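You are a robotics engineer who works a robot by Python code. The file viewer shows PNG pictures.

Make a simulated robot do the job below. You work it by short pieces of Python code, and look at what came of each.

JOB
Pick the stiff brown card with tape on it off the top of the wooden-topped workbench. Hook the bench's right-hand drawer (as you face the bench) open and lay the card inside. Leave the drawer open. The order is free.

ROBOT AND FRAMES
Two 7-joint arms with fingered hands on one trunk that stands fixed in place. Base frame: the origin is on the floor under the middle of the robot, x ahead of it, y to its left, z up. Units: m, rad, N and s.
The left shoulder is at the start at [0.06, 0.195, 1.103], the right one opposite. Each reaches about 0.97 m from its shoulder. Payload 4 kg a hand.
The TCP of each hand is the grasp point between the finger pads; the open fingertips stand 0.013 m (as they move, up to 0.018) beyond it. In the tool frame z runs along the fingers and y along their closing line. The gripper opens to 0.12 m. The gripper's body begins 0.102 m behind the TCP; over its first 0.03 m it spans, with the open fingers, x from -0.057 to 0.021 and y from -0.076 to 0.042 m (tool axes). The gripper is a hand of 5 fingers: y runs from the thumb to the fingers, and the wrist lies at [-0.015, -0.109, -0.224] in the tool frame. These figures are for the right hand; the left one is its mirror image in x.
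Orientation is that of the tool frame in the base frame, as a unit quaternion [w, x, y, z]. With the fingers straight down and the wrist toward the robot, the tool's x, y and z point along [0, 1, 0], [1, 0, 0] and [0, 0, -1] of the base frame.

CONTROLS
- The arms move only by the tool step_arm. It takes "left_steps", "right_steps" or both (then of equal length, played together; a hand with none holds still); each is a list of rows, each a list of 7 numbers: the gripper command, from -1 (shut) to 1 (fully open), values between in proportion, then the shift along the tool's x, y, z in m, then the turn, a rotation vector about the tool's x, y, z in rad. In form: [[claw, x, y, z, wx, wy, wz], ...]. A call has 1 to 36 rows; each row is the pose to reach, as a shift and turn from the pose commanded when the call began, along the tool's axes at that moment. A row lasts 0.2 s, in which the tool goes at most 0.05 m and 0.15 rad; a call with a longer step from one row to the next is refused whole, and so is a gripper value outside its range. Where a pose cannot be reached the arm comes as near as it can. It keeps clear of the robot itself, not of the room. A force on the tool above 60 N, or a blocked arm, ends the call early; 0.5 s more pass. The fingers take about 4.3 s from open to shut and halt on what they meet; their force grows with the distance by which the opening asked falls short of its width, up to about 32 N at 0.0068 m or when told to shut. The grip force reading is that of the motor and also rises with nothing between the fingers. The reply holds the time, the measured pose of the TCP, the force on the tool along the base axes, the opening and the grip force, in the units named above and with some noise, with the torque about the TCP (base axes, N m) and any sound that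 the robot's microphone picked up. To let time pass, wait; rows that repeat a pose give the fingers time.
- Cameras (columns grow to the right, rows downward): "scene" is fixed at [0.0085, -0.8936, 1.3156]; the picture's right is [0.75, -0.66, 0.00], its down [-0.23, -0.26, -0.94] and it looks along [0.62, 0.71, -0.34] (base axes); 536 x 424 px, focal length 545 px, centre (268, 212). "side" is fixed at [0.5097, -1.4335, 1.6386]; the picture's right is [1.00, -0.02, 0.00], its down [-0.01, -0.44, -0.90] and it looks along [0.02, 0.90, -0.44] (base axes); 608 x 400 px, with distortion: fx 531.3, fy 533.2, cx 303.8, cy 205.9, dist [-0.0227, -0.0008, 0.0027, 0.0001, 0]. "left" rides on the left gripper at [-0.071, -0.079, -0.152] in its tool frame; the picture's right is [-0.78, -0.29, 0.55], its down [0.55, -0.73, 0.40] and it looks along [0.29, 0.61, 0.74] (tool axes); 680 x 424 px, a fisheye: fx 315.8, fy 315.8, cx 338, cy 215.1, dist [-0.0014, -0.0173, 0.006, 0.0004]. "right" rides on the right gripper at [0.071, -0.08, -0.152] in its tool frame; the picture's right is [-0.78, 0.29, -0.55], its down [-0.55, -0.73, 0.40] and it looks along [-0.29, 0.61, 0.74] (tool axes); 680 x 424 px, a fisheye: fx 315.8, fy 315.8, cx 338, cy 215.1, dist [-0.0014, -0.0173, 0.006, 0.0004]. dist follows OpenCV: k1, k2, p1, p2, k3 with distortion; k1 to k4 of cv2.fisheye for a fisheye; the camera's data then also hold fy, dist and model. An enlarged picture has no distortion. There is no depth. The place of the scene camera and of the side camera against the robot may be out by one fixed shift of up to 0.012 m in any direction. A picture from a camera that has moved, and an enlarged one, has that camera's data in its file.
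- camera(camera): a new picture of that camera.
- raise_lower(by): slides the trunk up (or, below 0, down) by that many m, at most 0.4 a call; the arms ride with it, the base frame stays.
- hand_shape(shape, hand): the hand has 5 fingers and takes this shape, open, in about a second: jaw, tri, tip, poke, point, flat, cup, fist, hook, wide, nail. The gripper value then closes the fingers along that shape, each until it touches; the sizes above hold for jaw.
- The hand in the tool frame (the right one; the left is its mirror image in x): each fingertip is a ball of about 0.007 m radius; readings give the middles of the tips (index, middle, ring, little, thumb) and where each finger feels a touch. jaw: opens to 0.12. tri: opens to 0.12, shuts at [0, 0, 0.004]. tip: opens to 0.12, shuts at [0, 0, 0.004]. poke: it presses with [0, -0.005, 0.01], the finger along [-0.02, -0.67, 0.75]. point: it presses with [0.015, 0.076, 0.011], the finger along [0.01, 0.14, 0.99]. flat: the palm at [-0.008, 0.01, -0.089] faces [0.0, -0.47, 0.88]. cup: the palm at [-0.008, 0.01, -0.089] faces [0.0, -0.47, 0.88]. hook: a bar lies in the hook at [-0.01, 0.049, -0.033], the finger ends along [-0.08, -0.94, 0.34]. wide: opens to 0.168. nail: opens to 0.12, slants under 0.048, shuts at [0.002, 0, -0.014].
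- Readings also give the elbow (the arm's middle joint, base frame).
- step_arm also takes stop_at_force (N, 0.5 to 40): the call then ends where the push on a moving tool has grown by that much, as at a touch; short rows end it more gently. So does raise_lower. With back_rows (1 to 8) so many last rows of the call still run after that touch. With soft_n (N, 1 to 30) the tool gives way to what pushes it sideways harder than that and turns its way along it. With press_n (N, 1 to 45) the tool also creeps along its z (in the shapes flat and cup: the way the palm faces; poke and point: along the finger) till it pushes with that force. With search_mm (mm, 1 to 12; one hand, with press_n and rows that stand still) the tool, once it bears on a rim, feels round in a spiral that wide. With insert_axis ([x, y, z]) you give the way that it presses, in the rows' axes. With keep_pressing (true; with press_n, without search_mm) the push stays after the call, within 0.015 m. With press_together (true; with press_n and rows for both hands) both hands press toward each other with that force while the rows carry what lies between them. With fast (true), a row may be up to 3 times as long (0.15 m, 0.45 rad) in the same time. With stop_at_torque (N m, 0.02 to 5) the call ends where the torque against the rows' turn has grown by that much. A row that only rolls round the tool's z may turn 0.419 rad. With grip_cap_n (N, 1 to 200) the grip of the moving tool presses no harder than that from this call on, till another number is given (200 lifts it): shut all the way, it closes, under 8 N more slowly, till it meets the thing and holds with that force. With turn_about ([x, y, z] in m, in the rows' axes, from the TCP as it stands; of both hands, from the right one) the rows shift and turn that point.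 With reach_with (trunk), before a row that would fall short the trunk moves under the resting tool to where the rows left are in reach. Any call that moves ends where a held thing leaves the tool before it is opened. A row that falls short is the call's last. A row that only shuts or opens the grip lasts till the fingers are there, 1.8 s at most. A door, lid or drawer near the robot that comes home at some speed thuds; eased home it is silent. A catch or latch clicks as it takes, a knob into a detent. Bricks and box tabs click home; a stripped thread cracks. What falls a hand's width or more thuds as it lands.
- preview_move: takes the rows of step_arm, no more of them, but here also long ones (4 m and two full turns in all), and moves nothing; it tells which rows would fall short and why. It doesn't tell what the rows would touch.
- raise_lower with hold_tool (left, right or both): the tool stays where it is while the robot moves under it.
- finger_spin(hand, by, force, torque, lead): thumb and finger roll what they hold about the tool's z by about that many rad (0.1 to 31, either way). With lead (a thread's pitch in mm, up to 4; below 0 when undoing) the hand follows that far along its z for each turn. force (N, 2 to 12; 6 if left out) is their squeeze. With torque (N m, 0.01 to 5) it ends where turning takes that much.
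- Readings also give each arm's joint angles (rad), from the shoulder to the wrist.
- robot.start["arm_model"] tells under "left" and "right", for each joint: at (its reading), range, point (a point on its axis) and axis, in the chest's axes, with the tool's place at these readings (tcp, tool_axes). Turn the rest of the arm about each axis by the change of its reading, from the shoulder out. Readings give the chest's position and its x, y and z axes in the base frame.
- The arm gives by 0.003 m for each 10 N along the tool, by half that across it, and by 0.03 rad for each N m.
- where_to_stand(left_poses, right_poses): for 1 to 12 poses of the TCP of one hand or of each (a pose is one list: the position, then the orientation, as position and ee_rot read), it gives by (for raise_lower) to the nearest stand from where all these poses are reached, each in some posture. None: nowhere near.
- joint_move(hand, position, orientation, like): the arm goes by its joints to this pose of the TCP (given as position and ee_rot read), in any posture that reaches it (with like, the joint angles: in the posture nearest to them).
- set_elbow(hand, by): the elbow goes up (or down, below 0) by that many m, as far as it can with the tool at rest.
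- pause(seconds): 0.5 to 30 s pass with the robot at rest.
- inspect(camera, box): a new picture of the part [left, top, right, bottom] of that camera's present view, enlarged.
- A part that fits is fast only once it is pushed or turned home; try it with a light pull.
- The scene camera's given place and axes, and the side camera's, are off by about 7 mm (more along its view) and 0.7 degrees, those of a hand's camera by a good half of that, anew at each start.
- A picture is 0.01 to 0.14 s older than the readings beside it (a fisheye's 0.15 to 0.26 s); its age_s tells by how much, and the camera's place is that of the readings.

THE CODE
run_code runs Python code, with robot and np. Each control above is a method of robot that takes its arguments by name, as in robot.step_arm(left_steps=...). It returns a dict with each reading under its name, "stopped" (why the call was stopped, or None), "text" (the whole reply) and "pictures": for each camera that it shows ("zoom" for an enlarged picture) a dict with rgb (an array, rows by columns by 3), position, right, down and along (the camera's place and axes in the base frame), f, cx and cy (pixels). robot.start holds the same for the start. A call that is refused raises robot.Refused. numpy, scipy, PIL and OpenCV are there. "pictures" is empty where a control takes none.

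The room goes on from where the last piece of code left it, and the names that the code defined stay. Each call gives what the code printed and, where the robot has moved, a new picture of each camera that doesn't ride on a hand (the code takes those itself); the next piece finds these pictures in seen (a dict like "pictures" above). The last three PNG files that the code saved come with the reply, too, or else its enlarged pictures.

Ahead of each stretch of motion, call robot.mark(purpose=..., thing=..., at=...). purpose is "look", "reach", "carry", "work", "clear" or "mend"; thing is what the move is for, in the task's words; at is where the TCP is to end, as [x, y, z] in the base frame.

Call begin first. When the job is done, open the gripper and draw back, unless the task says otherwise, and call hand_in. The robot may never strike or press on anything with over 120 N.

Request:
begin()

```text
The code runs in /workdir/runs/start0.
time_s: 0.0
left_position: [0.5492, 0.1045, 1.1252]
left_ee_rot: [0.0, 0.707, 0.707, 0.0]
left_wrist_force: [-0.7, -0.2, 0.8]
left_ft_torque: [-0.01, 0.04, -0.03]
left_finger_gap: 0.1199
left_finger_force: 0.0
left_shape: jaw
left_fingertips: [[-0.0058, 0.0671, 0.0054], [0.0114, 0.0668, 0.0052], [0.0277, 0.0686, -0.0001], [0.0433, 0.0688, -0.0183], [0.0004, -0.0673, 0.0021]]
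left_joint angles: [-1.566, 0.351, -1.218, 2.047, -0.428, 0.515, 0.658]
left_elbow: [0.0955, 0.1816, 1.4544]
right_position: [0.4396, -0.2946, 1.1129]
right_ee_rot: [-0.002, 0.707, 0.707, 0.0]
right_wrist_force: [-0.4, -0.4, 0.1]
right_ft_torque: [-0.02, -0.03, -0.01]
right_finger_gap: 0.1196
right_finger_force: 0.1
right_shape: jaw
right_fingertips: [[0.0056, 0.0676, 0.005], [-0.0104, 0.0672, 0.0052], [-0.0274, 0.0682, 0.0008], [-0.043, 0.0692, -0.0178], [-0.0002, -0.0675, 0.0019]]
right_joint angles: [0.182, -0.344, 0.232, 2.346, -0.487, 0.529, 0.293]
right_elbow: [-0.0214, -0.2865, 1.4344]
trunk travel left (down, up): [-0.525, 0.065]
chest position: [0.0017, -0.0004, 1.102]
chest axes: [[1.0, -0.0004, -0.0009], [0.0004, 1.0, 0.0005], [0.0009, -0.0005, 1.0]]
at 0 s; pictures: scene, side
```

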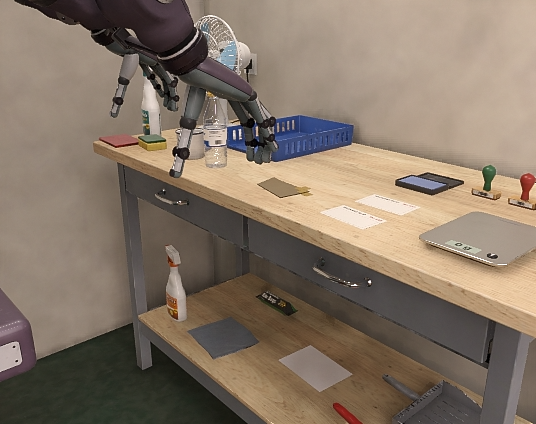

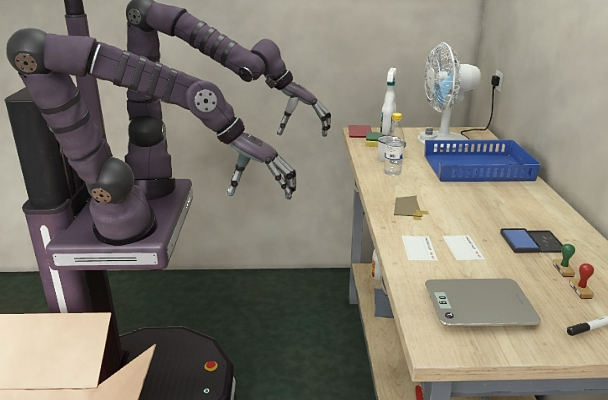

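```python
from PIL import Image
import json
print(robot.start.keys())
print(robot.start['arm_model'])
def save(p,name,scale=1):
    im=Image.fromarray(np.asarray(p['rgb']).astype(np.uint8))
    if scale!=1: im=im.resize((int(im.width*scale),int(im.height*scale)),Image.LANCZOS)
    im.save(name)
def info(p): return {k:(v if k!='rgb' else v.shape) for k,v in p.items()}
for k,p in robot.start['pictures'].items(): print(k,info(p))
z1=robot.inspect(camera='scene',box=[240,155,330,225])['pictures']['zoom']; save(z1,'z1.png'); print(info(z1))
z2=robot.inspect(camera='side',box=[360,175,460,241])['pictures']['zoom']; save(z2,'z2.png'); print(info(z2))
z3=robot.inspect(camera='scene',box=[295,235,395,315])['pictures']['zoom']; save(z3,'z3.png'); print(info(z3))
```

```text
dict_keys(['stopped', 'text', 'time_s', 'left_position', 'left_ee_rot', 'left_wrist_force', 'left_ft_torque', 'left_finger_gap', 'left_finger_force', 'left_shape', 'left_fingertips', 'left_joint angles', 'left_elbow', 'right_position', 'right_ee_rot', 'right_wrist_force', 'right_ft_torque', 'right_finger_gap', 'right_finger_force', 'right_shape', 'right_fingertips', 'right_joint angles', 'right_elbow', 'trunk travel left (down, up)', 'chest position', 'chest axes', 'pictures', 'arm_model'])
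{'left': {'at': [-1.56573, 0.35151, -1.21894, 2.04692, -0.42726, 0.51487, 0.65886], 'range': [[-2.25147, 2.25147], [-1.46608, 2.05949], [-2.56563, 2.56563], [0.03491, 2.56563], [-2.86234, 2.86234], [-2.00713, 2.00713], [-3.00197, 3.00197]], 'point': [[0.0592, 0.1381, -0.1559], [0.059, 0.1952, 0.0002], [0.0591, 0.1951, 0.1059], [0.0948, 0.1821, 0.3525], [0.2056, 0.142, 0.334], [0.4382, 0.1207, 0.2474], [0.4804, 0.1206, 0.1915]], 'axis': [[-0.0008, 0.3434, 0.9392], [1.0, 0.0048, -0.0009], [-0.0009, 0.001, -1.0], [0.3402, 0.9404, 0.0006], [-0.8354, 0.3019, 0.4594], [0.4885, 0.7908, 0.3686], [-0.603, 0.0006, 0.7978]], 'slides': [False, False, False, False, False, False, False], 'tcp': [0.5471, 0.1055, 0.0239], 'tool_axes': [[0.0002, 1.0, -0.0006], [1.0, -0.0002, 0.0015], [0.0015, -0.0006, -1.0]]}, 'right': {'at': [0.18169, -0.34366, 0.23248, 2.34572, -0.48764, 0.52936, 0.29322], 'range': [[-2.25147, 2.25147], [-1.46608, 2.05949], [-2.56563, 2.56563], [0.03491, 2.56563], [-2.86234, 2.86234], [-2.00713, 2.00713], [-3.00197, 3.00197]], 'point': [[0.0592, -0.1372, -0.1557], [0.059, -0.1941, 0.0004], [0.0239, -0.2221, 0.0961], [-0.0225, -0.2896, 0.3318], [0.096, -0.2816, 0.3198], [0.3288, -0.3085, 0.2354], [0.371, -0.3085, 0.1796]], 'axis': [[0.0008, 0.3424, -0.9396], [0.1804, 0.9241, 0.3369], [-0.3321, -0.2652, 0.9052], [-0.0378, 0.9626, 0.2682], [0.9058, 0.1464, -0.3977], [-0.2312, 0.9572, -0.1742], [0.6025, 0.0002, -0.7982]], 'slides': [False, False, False, False, False, False, False], 'tcp': [0.4376, -0.2934, 0.0119], 'tool_axes': [[-0.0006, 1.0, -0.0001], [1.0, 0.0006, 0.0008], [0.0008, -0.0001, -1.0]]}}
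scene {'position': array([ 0.0085, -0.8936,  1.3156]), 'right': array([ 0.7537, -0.6572,  0.    ]), 'down': array([-0.2263, -0.2596, -0.9388]), 'along': array([ 0.617 ,  0.7076, -0.3444]), 'f': 544.6, 'cx': 268.0, 'cy': 212.0, 'age_s': 0.103, 'rgb': (424, 536, 3)}
right {'position': array([ 0.3604, -0.2235,  1.2647]), 'right': array([ 0.2901, -0.7851,  0.5473]), 'down': array([-0.735 , -0.5489, -0.3979]), 'along': array([ 0.6128, -0.2868, -0.7363]), 'f': 315.8, 'cx': 338.0, 'cy': 215.1, 'fy': 315.8, 'dist': array([-0.0014, -0.0173,  0.006 ,  0.0004]), 'model': 'fisheye', 'age_s': 0.18, 'rgb': (424, 680, 3)}
left {'position': array([0.4688, 0.0336, 1.2786]), 'right': array([-0.2918, -0.7844, -0.5473]), 'down': array([-0.7348,  0.5502, -0.3968]), 'along': array([ 0.6123,  0.2864, -0.7369]), 'f': 315.8, 'cx': 338.0, 'cy': 215.1, 'fy': 315.8, 'dist': array([-0.0014, -0.0173,  0.006 ,  0.0004]), 'model': 'fisheye', 'age_s': 0.167, 'rgb': (424, 680, 3)}
side {'position': array([ 0.5097, -1.4335,  1.6386]), 'right': array([ 0.9997, -0.0241,  0.    ]), 'down': array([-0.0107, -0.4421, -0.8969]), 'along': array([ 0.0217,  0.8966, -0.4422]), 'f': 531.3, 'cx': 303.8, 'cy': 205.9, 'fy': 533.2, 'dist': array([-0.0227, -0.0008,  0.0027,  0.0001,  0.    ]), 'model': 'radial', 'age_s': 0.046, 'rgb': (400, 608, 3)}
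{'position': array([ 0.0085, -0.8936,  1.3156]), 'right': array([ 0.7537, -0.6572,  0.    ]), 'down': array([-0.2263, -0.2596, -0.9388]), 'along': array([ 0.617 ,  0.7076, -0.3444]), 'f': 3243.4, 'cx': 166.8, 'cy': 343.0, 'age_s': 0.103, 'rgb': (424, 536, 3)}
{'position': array([ 0.5097, -1.4335,  1.6386]), 'right': array([ 0.9997, -0.0241,  0.    ]), 'down': array([-0.0107, -0.4421, -0.8969]), 'along': array([ 0.0217,  0.8966, -0.4422]), 'f': 3197.2, 'cx': -336.2, 'cy': 186.4, 'age_s': 0.046, 'rgb': (397, 608, 3)}
{'position': array([ 0.0085, -0.8936,  1.3156]), 'right': array([ 0.7537, -0.6572,  0.    ]), 'down': array([-0.2263, -0.2596, -0.9388]), 'along': array([ 0.617 ,  0.7076, -0.3444]), 'f': 2886.4, 'cx': -140.1, 'cy': -121.9, 'age_s': 0.103, 'rgb': (424, 536, 3)}
at 0 s; pictures: z1.png, z2.png, z3.png
```

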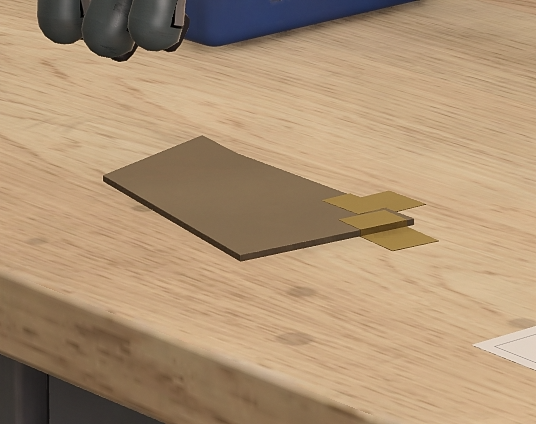

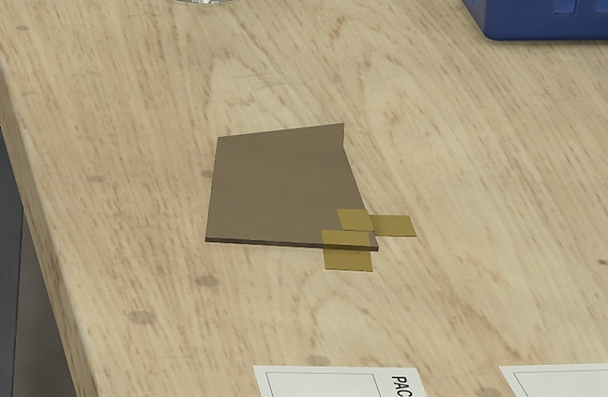

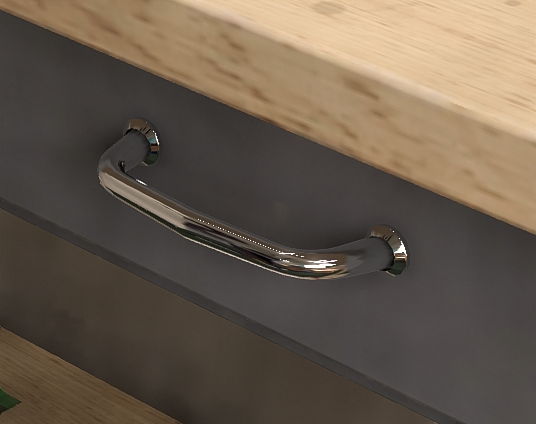

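```python
pl=robot.camera(camera='left')['pictures']['left']; pr=robot.camera(camera='right')['pictures']['right']
save(pl,'l.png',1.5); save(pr,'r.png',1.5)
ps=robot.camera(camera='scene')['pictures']['scene']; pd=robot.camera(camera='side')['pictures']['side']
save(ps,'s.png',2)
```

```text
at 0 s; pictures: l.png, r.png, s.png
```

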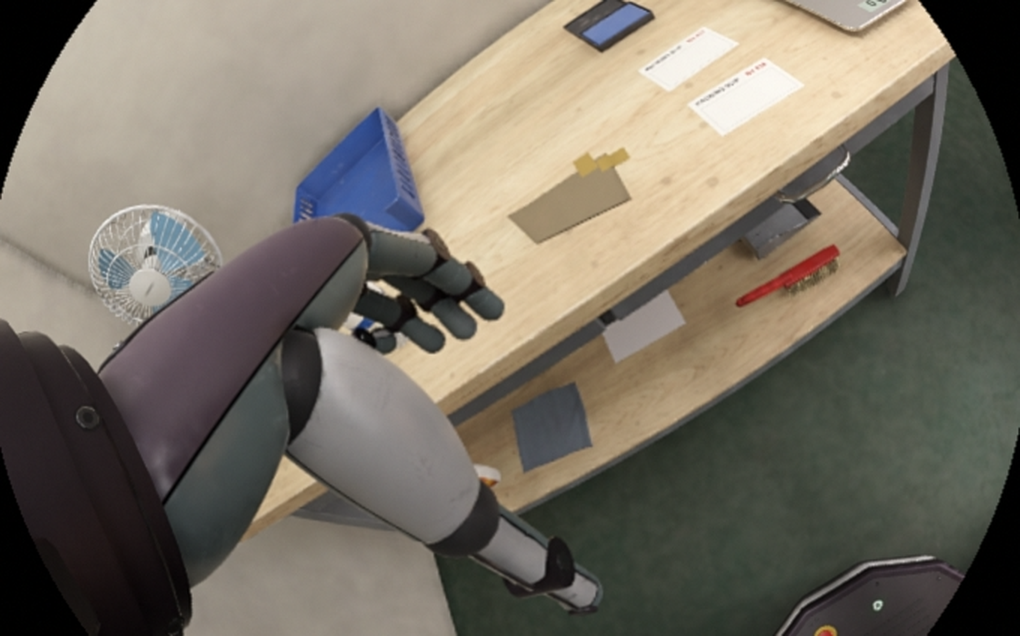

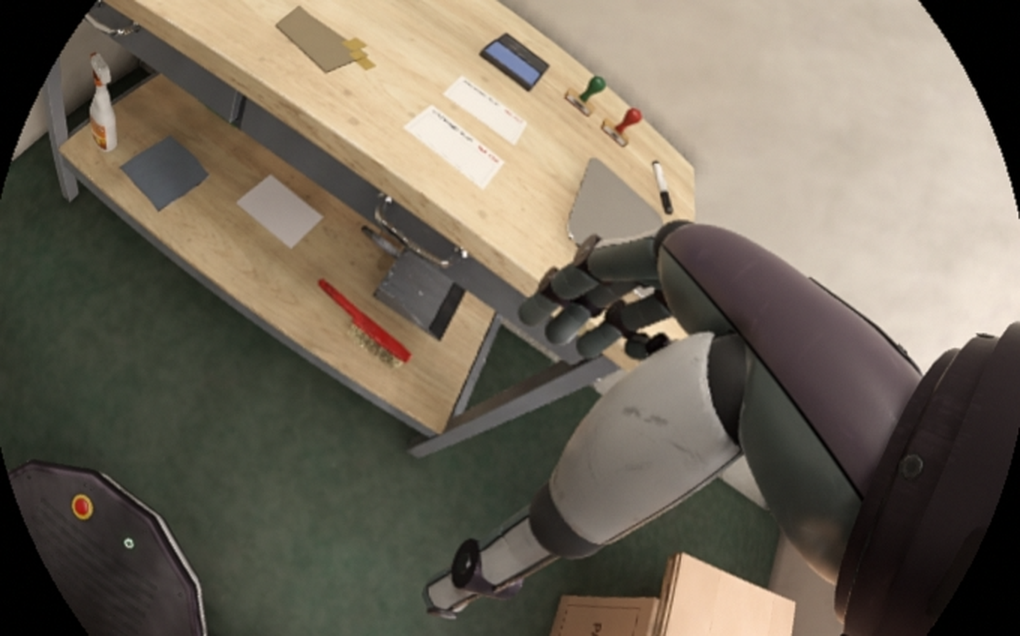

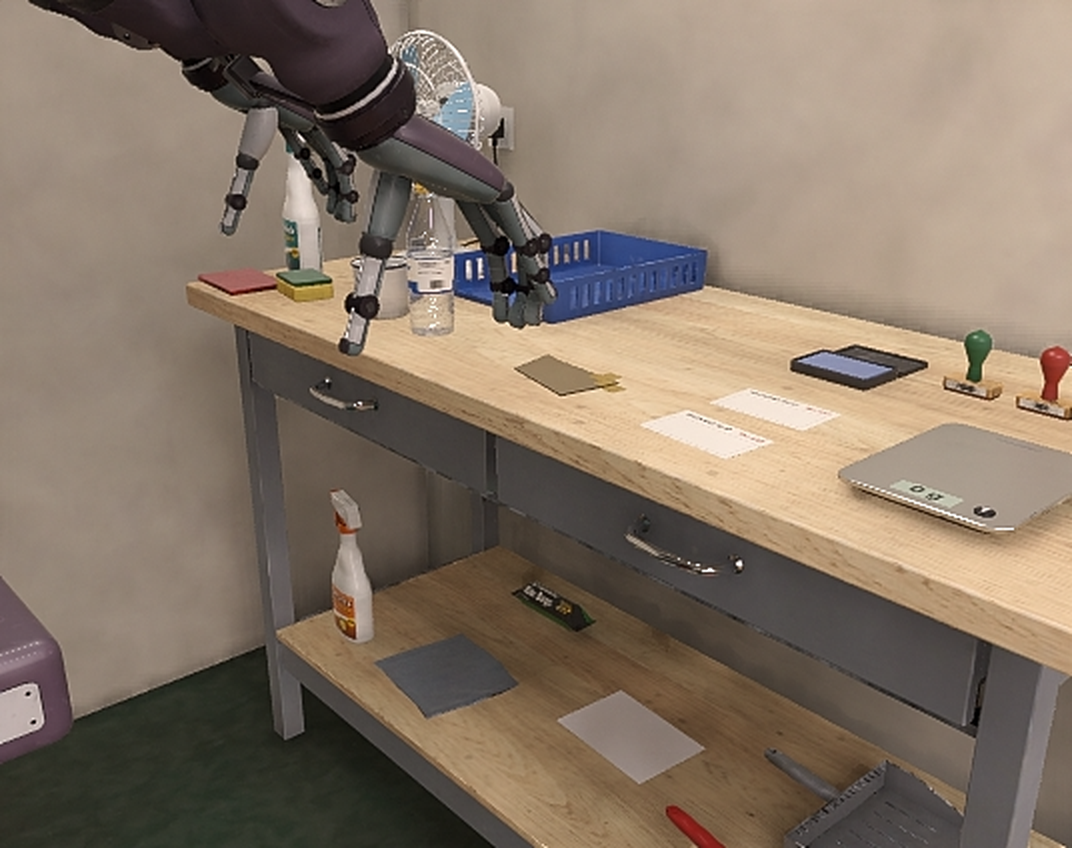

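```python
zl=robot.inspect(camera='left',box=[325,85,435,175])['pictures']['zoom']; save(zl,'z1.png',1.5); print(info(zl))
zr=robot.inspect(camera='right',box=[170,0,270,62])['pictures']['zoom']; save(zr,'z2.png',1.5); print(info(zr))
zh=robot.inspect(camera='right',box=[230,110,340,190])['pictures']['zoom']; save(zh,'z3.png',1.5); print(info(zh))
```

```text
{'position': array([0.4688, 0.0336, 1.2786]), 'right': array([-0.2918, -0.7844, -0.5473]), 'down': array([-0.7348,  0.5502, -0.3968]), 'along': array([ 0.6123,  0.2864, -0.7369]), 'f': 1782.2, 'cx': 77.9, 'cy': 857.8, 'age_s': 0.167, 'rgb': (680, 680, 3)}
{'position': array([ 0.3604, -0.2235,  1.2647]), 'right': array([ 0.2901, -0.7851,  0.5473]), 'down': array([-0.735 , -0.5489, -0.3979]), 'along': array([ 0.6128, -0.2868, -0.7363]), 'f': 1378.6, 'cx': 1008.7, 'cy': 1355.8, 'age_s': 0.18, 'rgb': (680, 680, 3)}
{'position': array([ 0.3604, -0.2235,  1.2647]), 'right': array([ 0.2901, -0.7851,  0.5473]), 'down': array([-0.735 , -0.5489, -0.3979]), 'along': array([ 0.6128, -0.2868, -0.7363]), 'f': 1801.2, 'cx': 667.8, 'cy': 736.6, 'age_s': 0.18, 'rgb': (680, 680, 3)}
at 0 s; pictures: z1.png, z2.png, z3.png
```

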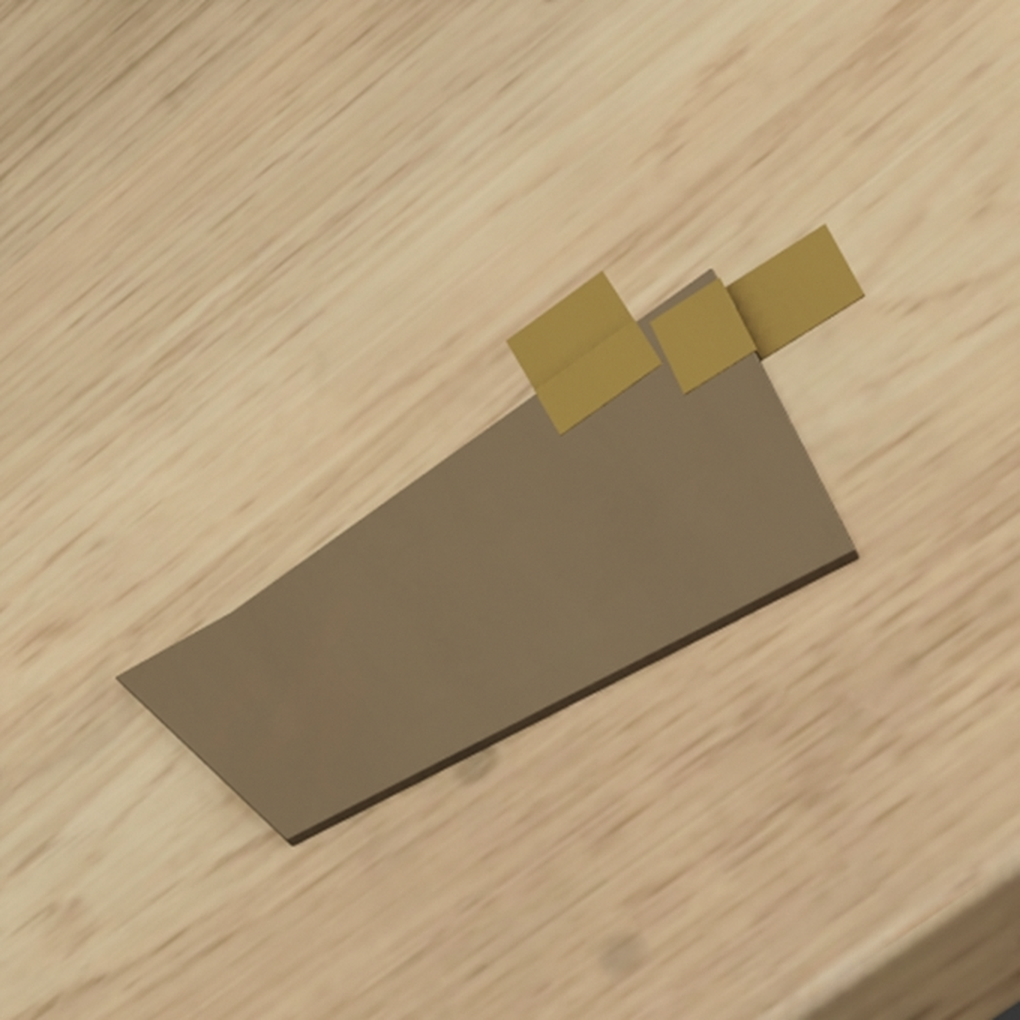

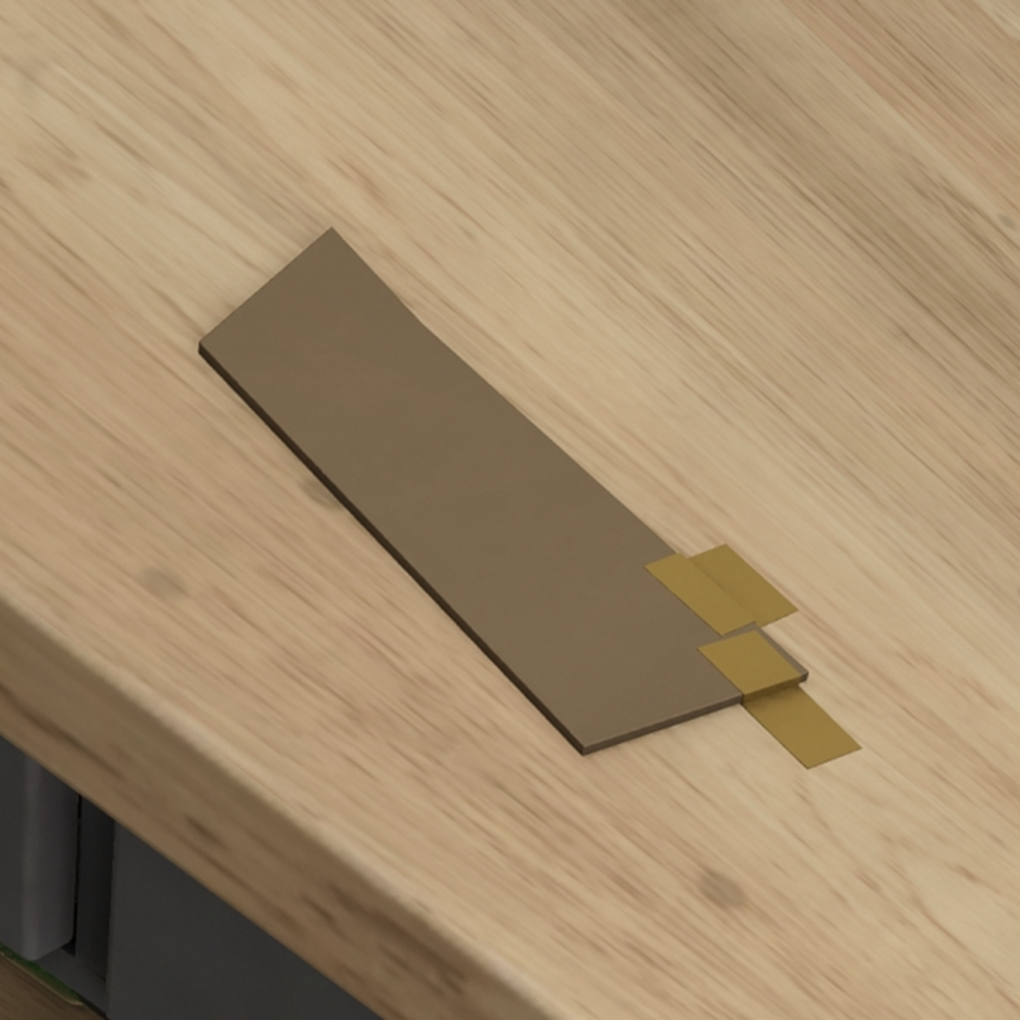

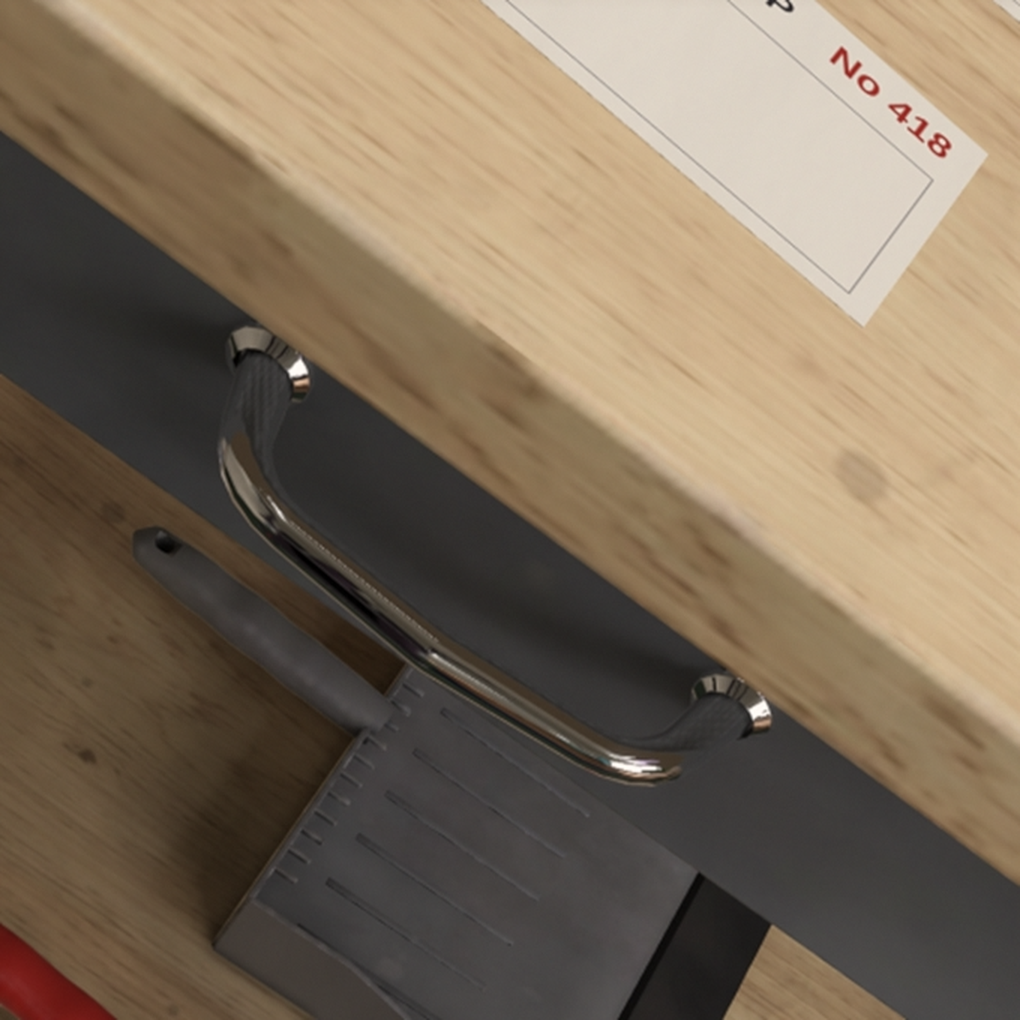

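```python
import cv2
from scipy.spatial.transform import Rotation as Rot, Slerp
np.set_printoptions(precision=4,suppress=True)
def ray(p,u,v):
    f=p['f']; fy=p.get('fy',f)
    K=np.array([[f,0,p['cx']],[0,fy,p['cy']],[0,0,1.]])
    pt=np.array([[[u,v]]],float)
    m=p.get('model')
    if m=='fisheye': x,y=cv2.fisheye.undistortPoints(pt,K,np.array(p['dist']).reshape(4,1))[0,0]
    elif m=='radial': x,y=cv2.undistortPoints(pt,K,np.array(p['dist']))[0,0]
    else: x,y=(u-p['cx'])/f,(v-p['cy'])/fy
    d=x*np.array(p['right'])+y*np.array(p['down'])+np.array(p['along'])
    return np.array(p['position']),d/np.linalg.norm(d)
def tri(*rays):
    A=np.zeros((3,3));b=np.zeros(3)
    for o,d in rays:
        M=np.eye(3)-np.outer(d,d);A+=M;b+=M@o
    x=np.linalg.solve(A,b)
    return x,np.array([np.linalg.norm(np.cross(x-o,d)) for o,d in rays])
def onz(r,z): o,d=r; return o+d*(z-o[2])/d[2]
def onx(r,x): o,d=r; return o+d*(x-o[0])/d[0]
def proj(p,X):
    X=np.array(X,float)-p['position']; c=np.array([X@p['right'],X@p['down'],X@p['along']])
    f=p['f']; fy=p.get('fy',f); K=np.array([[f,0,p['cx']],[0,fy,p['cy']],[0,0,1.]]); m=p.get('model')
    if m=='fisheye': return cv2.fisheye.projectPoints(c.reshape(1,1,3),np.zeros(3),np.zeros(3),K,np.array(p['dist']).reshape(4,1))[0][0,0]
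    if m=='radial': return cv2.projectPoints(c.reshape(1,1,3),np.zeros(3),np.zeros(3),K,np.array(p['dist']))[0][0,0]
    return np.array([f*c[0]/c[2]+p['cx'],fy*c[1]/c[2]+p['cy']])
C={'nearL':[(103,176),(218,137),(290/1.5,838/1.5),(200/1.5,343/1.5)],
'farL':[(202,136),(344,123),(117/1.5,678/1.5),(332/1.5,228/1.5)],
'nearR':[(240,255),(205,237),(856/1.5,549/1.5),(583/1.5,746/1.5)],
'farR':[(414,219),(378,246),(712/1.5,268/1.5),(808/1.5,673/1.5)],
'tape1':[(439,241),(373,271),(826/1.5,224/1.5),(861/1.5,748/1.5)],
'tape2':[(391,251),(325,269),(865/1.5,295/1.5),(809/1.5,768/1.5)]}
for k,v in C.items():
    rs=[ray(p,*uv) for p,uv in zip([z1,z2,zl,zr],v)]
    print(k,tri(*rs),'hand',tri(*rs[2:]),'fixed',tri(*rs[:2]))
H={'footL':[(141,143),(268/1.5,365/1.5)],'footR':[(388,250),(732/1.5,708/1.5)],'mid':[(190,225),(425/1.5,655/1.5)]}
for k,v in H.items(): print(k,tri(ray(z3,*v[0]),ray(zh,*v[1])))
zh2=robot.inspect(camera='left',box=[500,80,590,150])['pictures']['zoom']; save(zh2,'z1.png',1.5)
zh3=robot.inspect(camera='side',box=[330,230,450,400])['pictures']['zoom']; save(zh3,'z2.png',1.5)
zh4=robot.inspect(camera='scene',box=[225,195,536,400])['pictures']['zoom']; save(zh4,'z3.png',2)
```

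```text
nearL (array([0.8442, 0.1005, 0.9091]), array([0.0055, 0.002 , 0.0081, 0.0123])) hand (array([0.8828, 0.1146, 0.8757]), array([0.0036, 0.0036])) fixed (array([0.8422, 0.1014, 0.9109]), array([0.0031, 0.0031]))
farL (array([0.915 , 0.1171, 0.9088]), array([0.0059, 0.0017, 0.0086, 0.0131])) hand (array([0.9642, 0.1343, 0.8719]), array([0.0035, 0.0035])) fixed (array([0.9136, 0.1191, 0.9103]), array([0.0033, 0.0033]))
nearR (array([ 0.8175, -0.0134,  0.9085]), array([0.0057, 0.0025, 0.0079, 0.0112])) hand (array([ 0.8487, -0.0097,  0.8797]), array([0.0029, 0.0029])) fixed (array([ 0.8149, -0.014 ,  0.9109]), array([0.0035, 0.0035]))
farR (array([ 0.9012, -0.026 ,  0.9083]), array([0.0059, 0.0018, 0.0083, 0.0121])) hand (array([ 0.942 , -0.0229,  0.8767]), array([0.0022, 0.0022])) fixed (array([ 0.8996, -0.0248,  0.9103]), array([0.0034, 0.0034]))
tape1 (array([ 0.8942, -0.0469,  0.9056]), array([0.006 , 0.0019, 0.0082, 0.0117])) hand (array([ 0.9328, -0.0457,  0.875 ]), array([0.0023, 0.0023])) fixed (array([ 0.8927, -0.0458,  0.9075]), array([0.0036, 0.0036]))
tape2 (array([ 0.8714, -0.0436,  0.9058]), array([0.0062, 0.0024, 0.0083, 0.0119])) hand (array([ 0.9086, -0.0421,  0.8754]), array([0.0027, 0.0027])) fixed (array([ 0.8697, -0.0421,  0.9073]), array([0.0038, 0.0038]))
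footL (array([ 0.7811, -0.1793,  0.8197]), array([0.0008, 0.0008]))
footR (array([ 0.7832, -0.3017,  0.818 ]), array([0.0007, 0.0007]))
mid (array([ 0.7433, -0.2395,  0.818 ]), array([0.0006, 0.0006]))
at 0 s; pictures: z1.png, z2.png, z3.png
```

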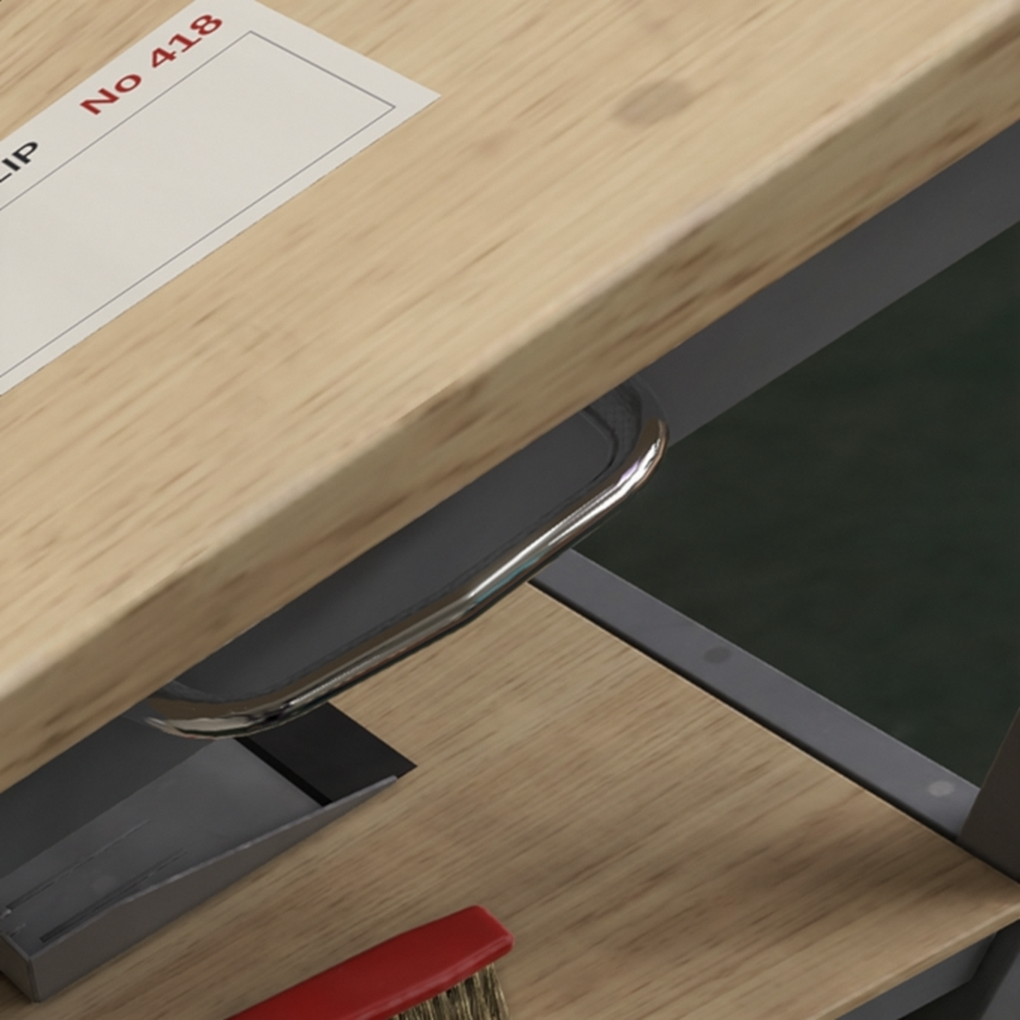

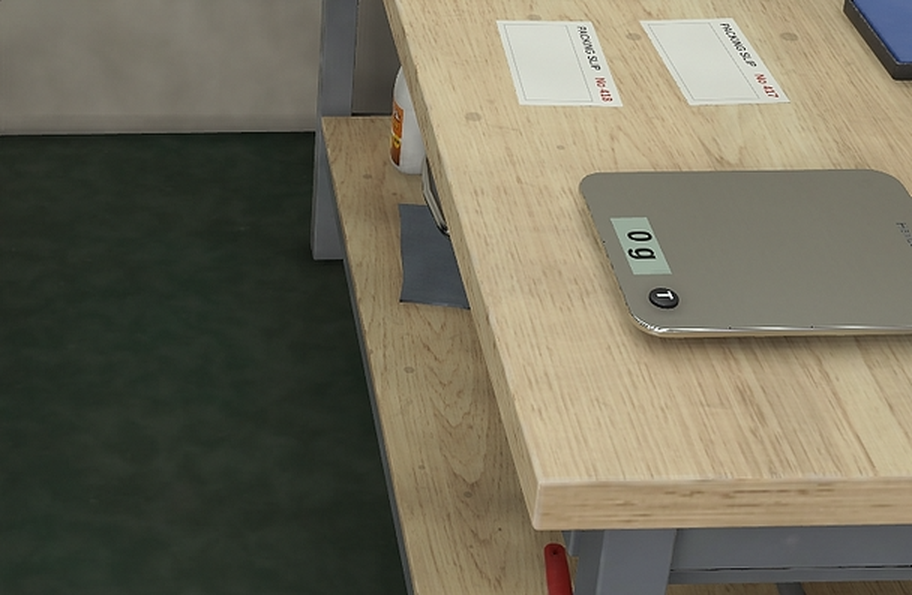

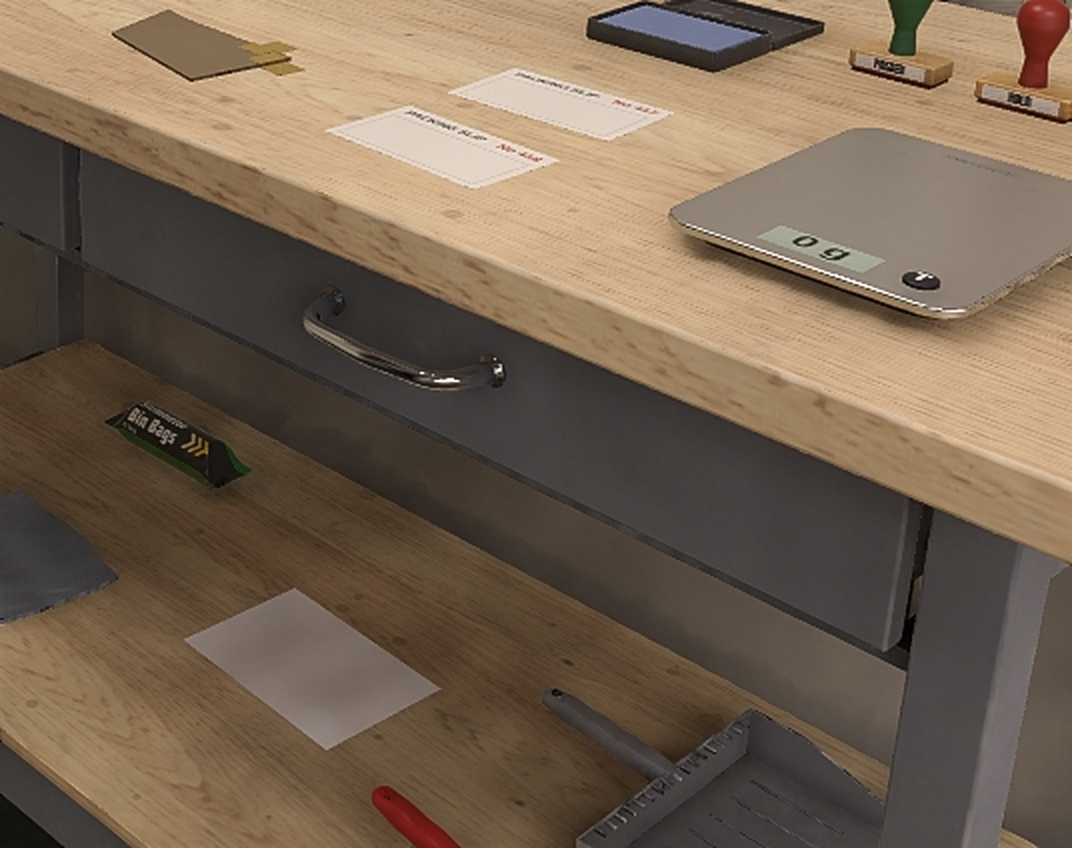

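```python
Z={}
def zoom(name,cam,box,fn=None,s=1):
    p=robot.inspect(camera=cam,box=box)['pictures']['zoom']; p=dict(p); p['cam']=cam; Z[name]=p
    if fn: save(p,fn,s)
    return p
zoom('sd_rh','side',[215,120,315,210],'z1.png',1.5)
zoom('sd_lh','side',[260,70,345,145],'z2.png',1.5)
zoom('sc_h','scene',[100,50,290,190],'z3.png',2)
```

```text
at 0 s; pictures: z1.png, z2.png, z3.png
```

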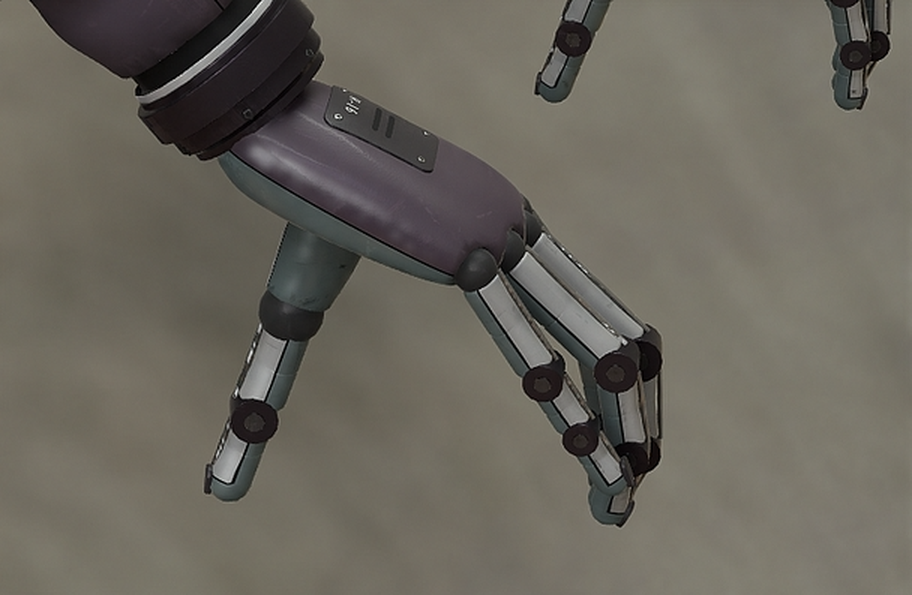

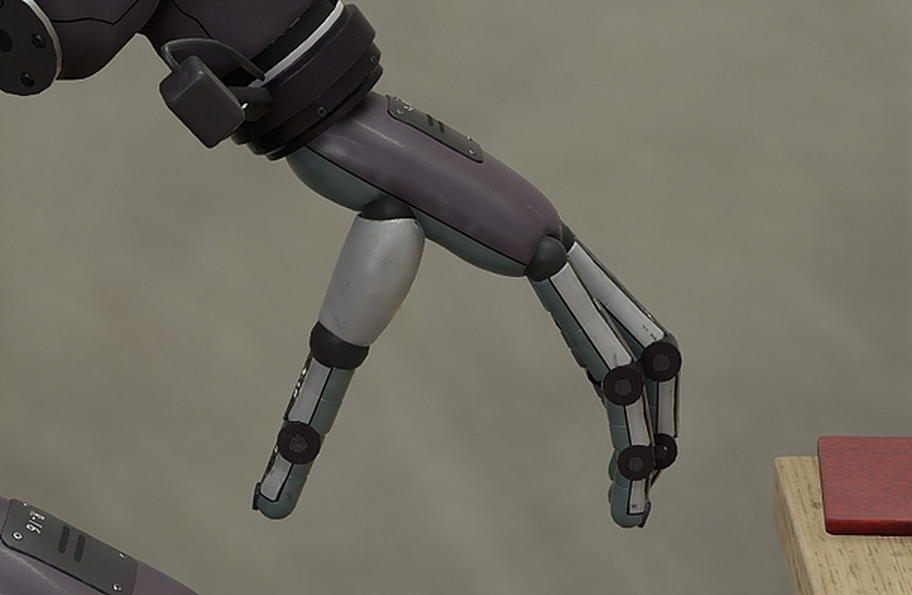

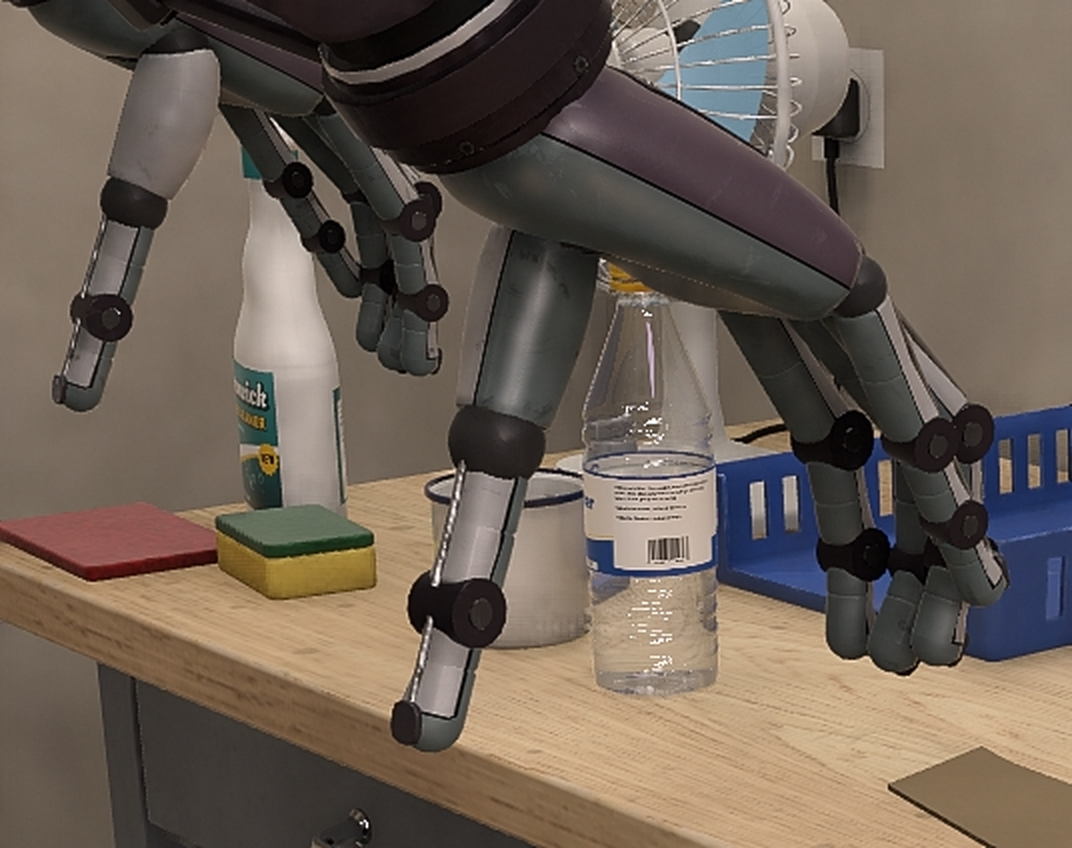

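```python
a=zoom('sc_sl','scene',[312,165,428,256]); b=zoom('sd_sl','side',[392,215,496,283])
im=Image.new('RGB',(536+608,424)); im.paste(Image.fromarray(a['rgb']),(0,0)); im.paste(Image.fromarray(b['rgb']),(536,0)); im.save('z1.png')
a=zoom('l_sl','left',[420,10,540,95]); b=zoom('r_sl','right',[262,45,360,130])
im=Image.new('RGB',(1360,680)); im.paste(Image.fromarray(a['rgb']),(0,0)); im.paste(Image.fromarray(b['rgb']),(680,0)); im.save('z2.png')
a=zoom('l_f','left',[265,160,355,245]); b=zoom('r_f','right',[335,160,425,245])
im=Image.new('RGB',(1360,680)); im.paste(Image.fromarray(a['rgb']),(0,0)); im.paste(Image.fromarray(b['rgb']),(680,0)); im.save('z3.png')
```

```text
at 0 s; pictures: z1.png, z2.png, z3.png
```

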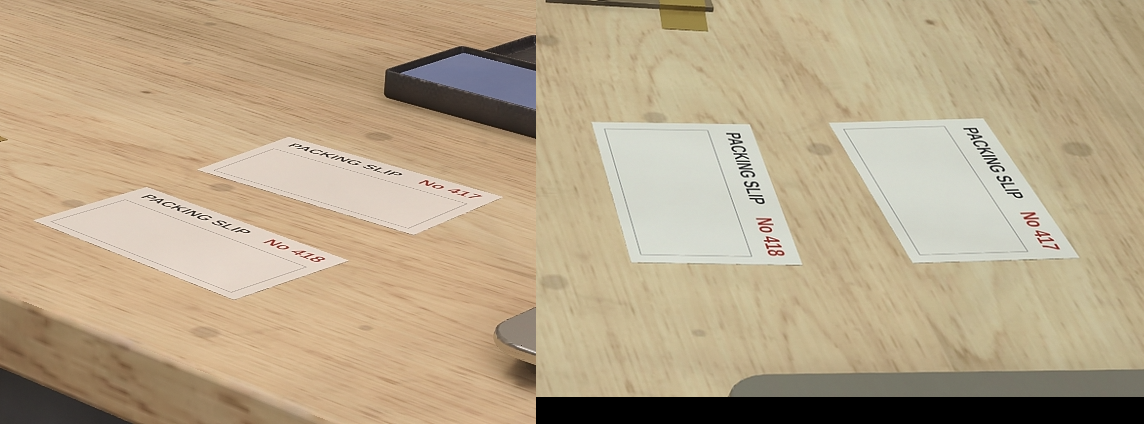

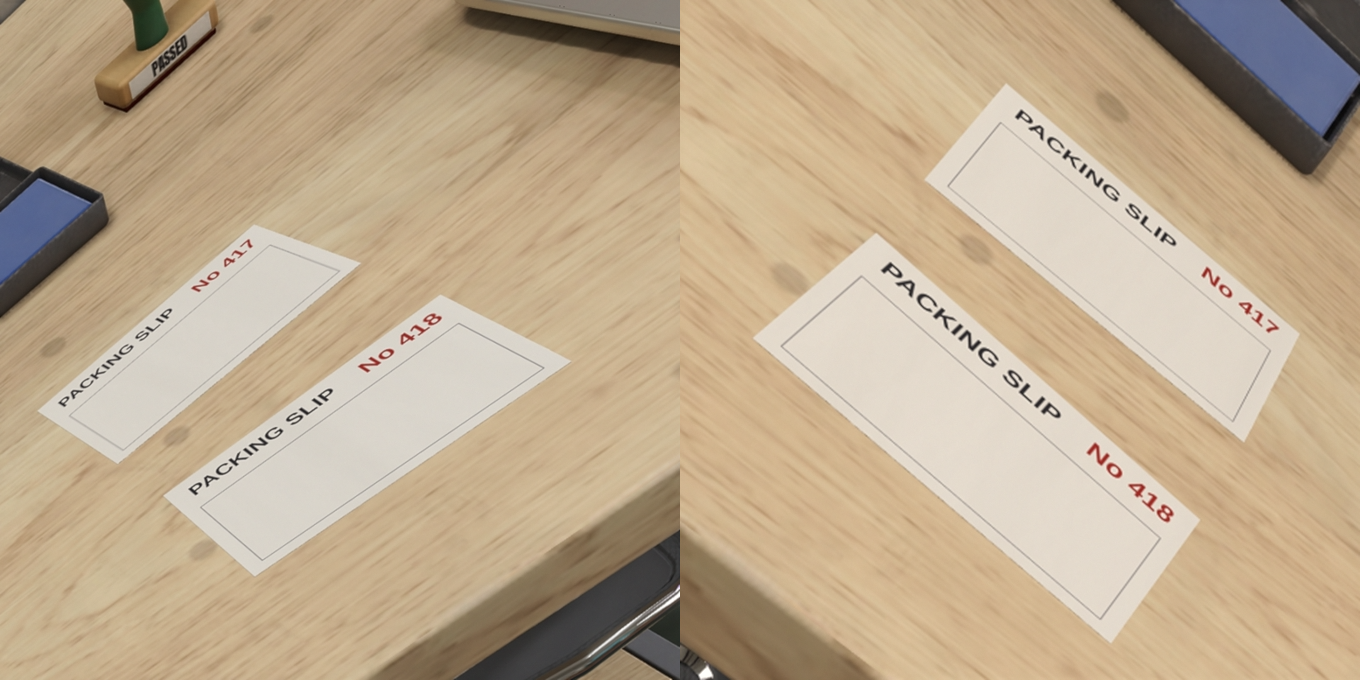

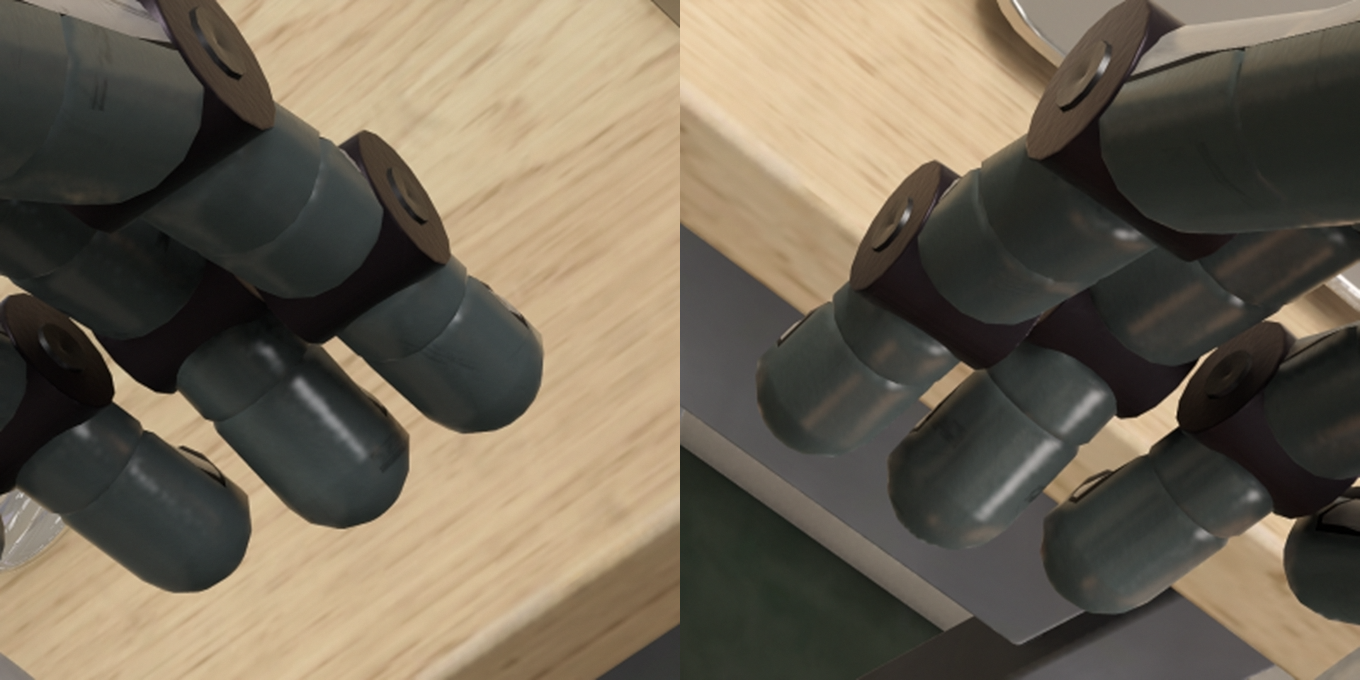

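```python
def pair(fn,*ps):
    W=sum(p['rgb'].shape[1] for p in ps); Hh=max(p['rgb'].shape[0] for p in ps)
    im=Image.new('RGB',(W,Hh)); x=0
    for p in ps: im.paste(Image.fromarray(np.asarray(p['rgb']).astype(np.uint8)),(x,0)); x+=p['rgb'].shape[1]
    im.save(fn)
pair('y1.png',zoom('l_sh','left',[335,185,465,320]),zoom('r_sh','right',[75,80,220,170]))
pair('y2.png',zoom('sc_sh','scene',[180,290,360,424]),zoom('sd_b','side',[160,335,260,400]))
pair('y3.png',zoom('l_b','left',[540,370,620,424]),zoom('r_b','right',[35,310,115,385]))
```

```text
at 0 s; pictures: y1.png, y2.png, y3.png
```

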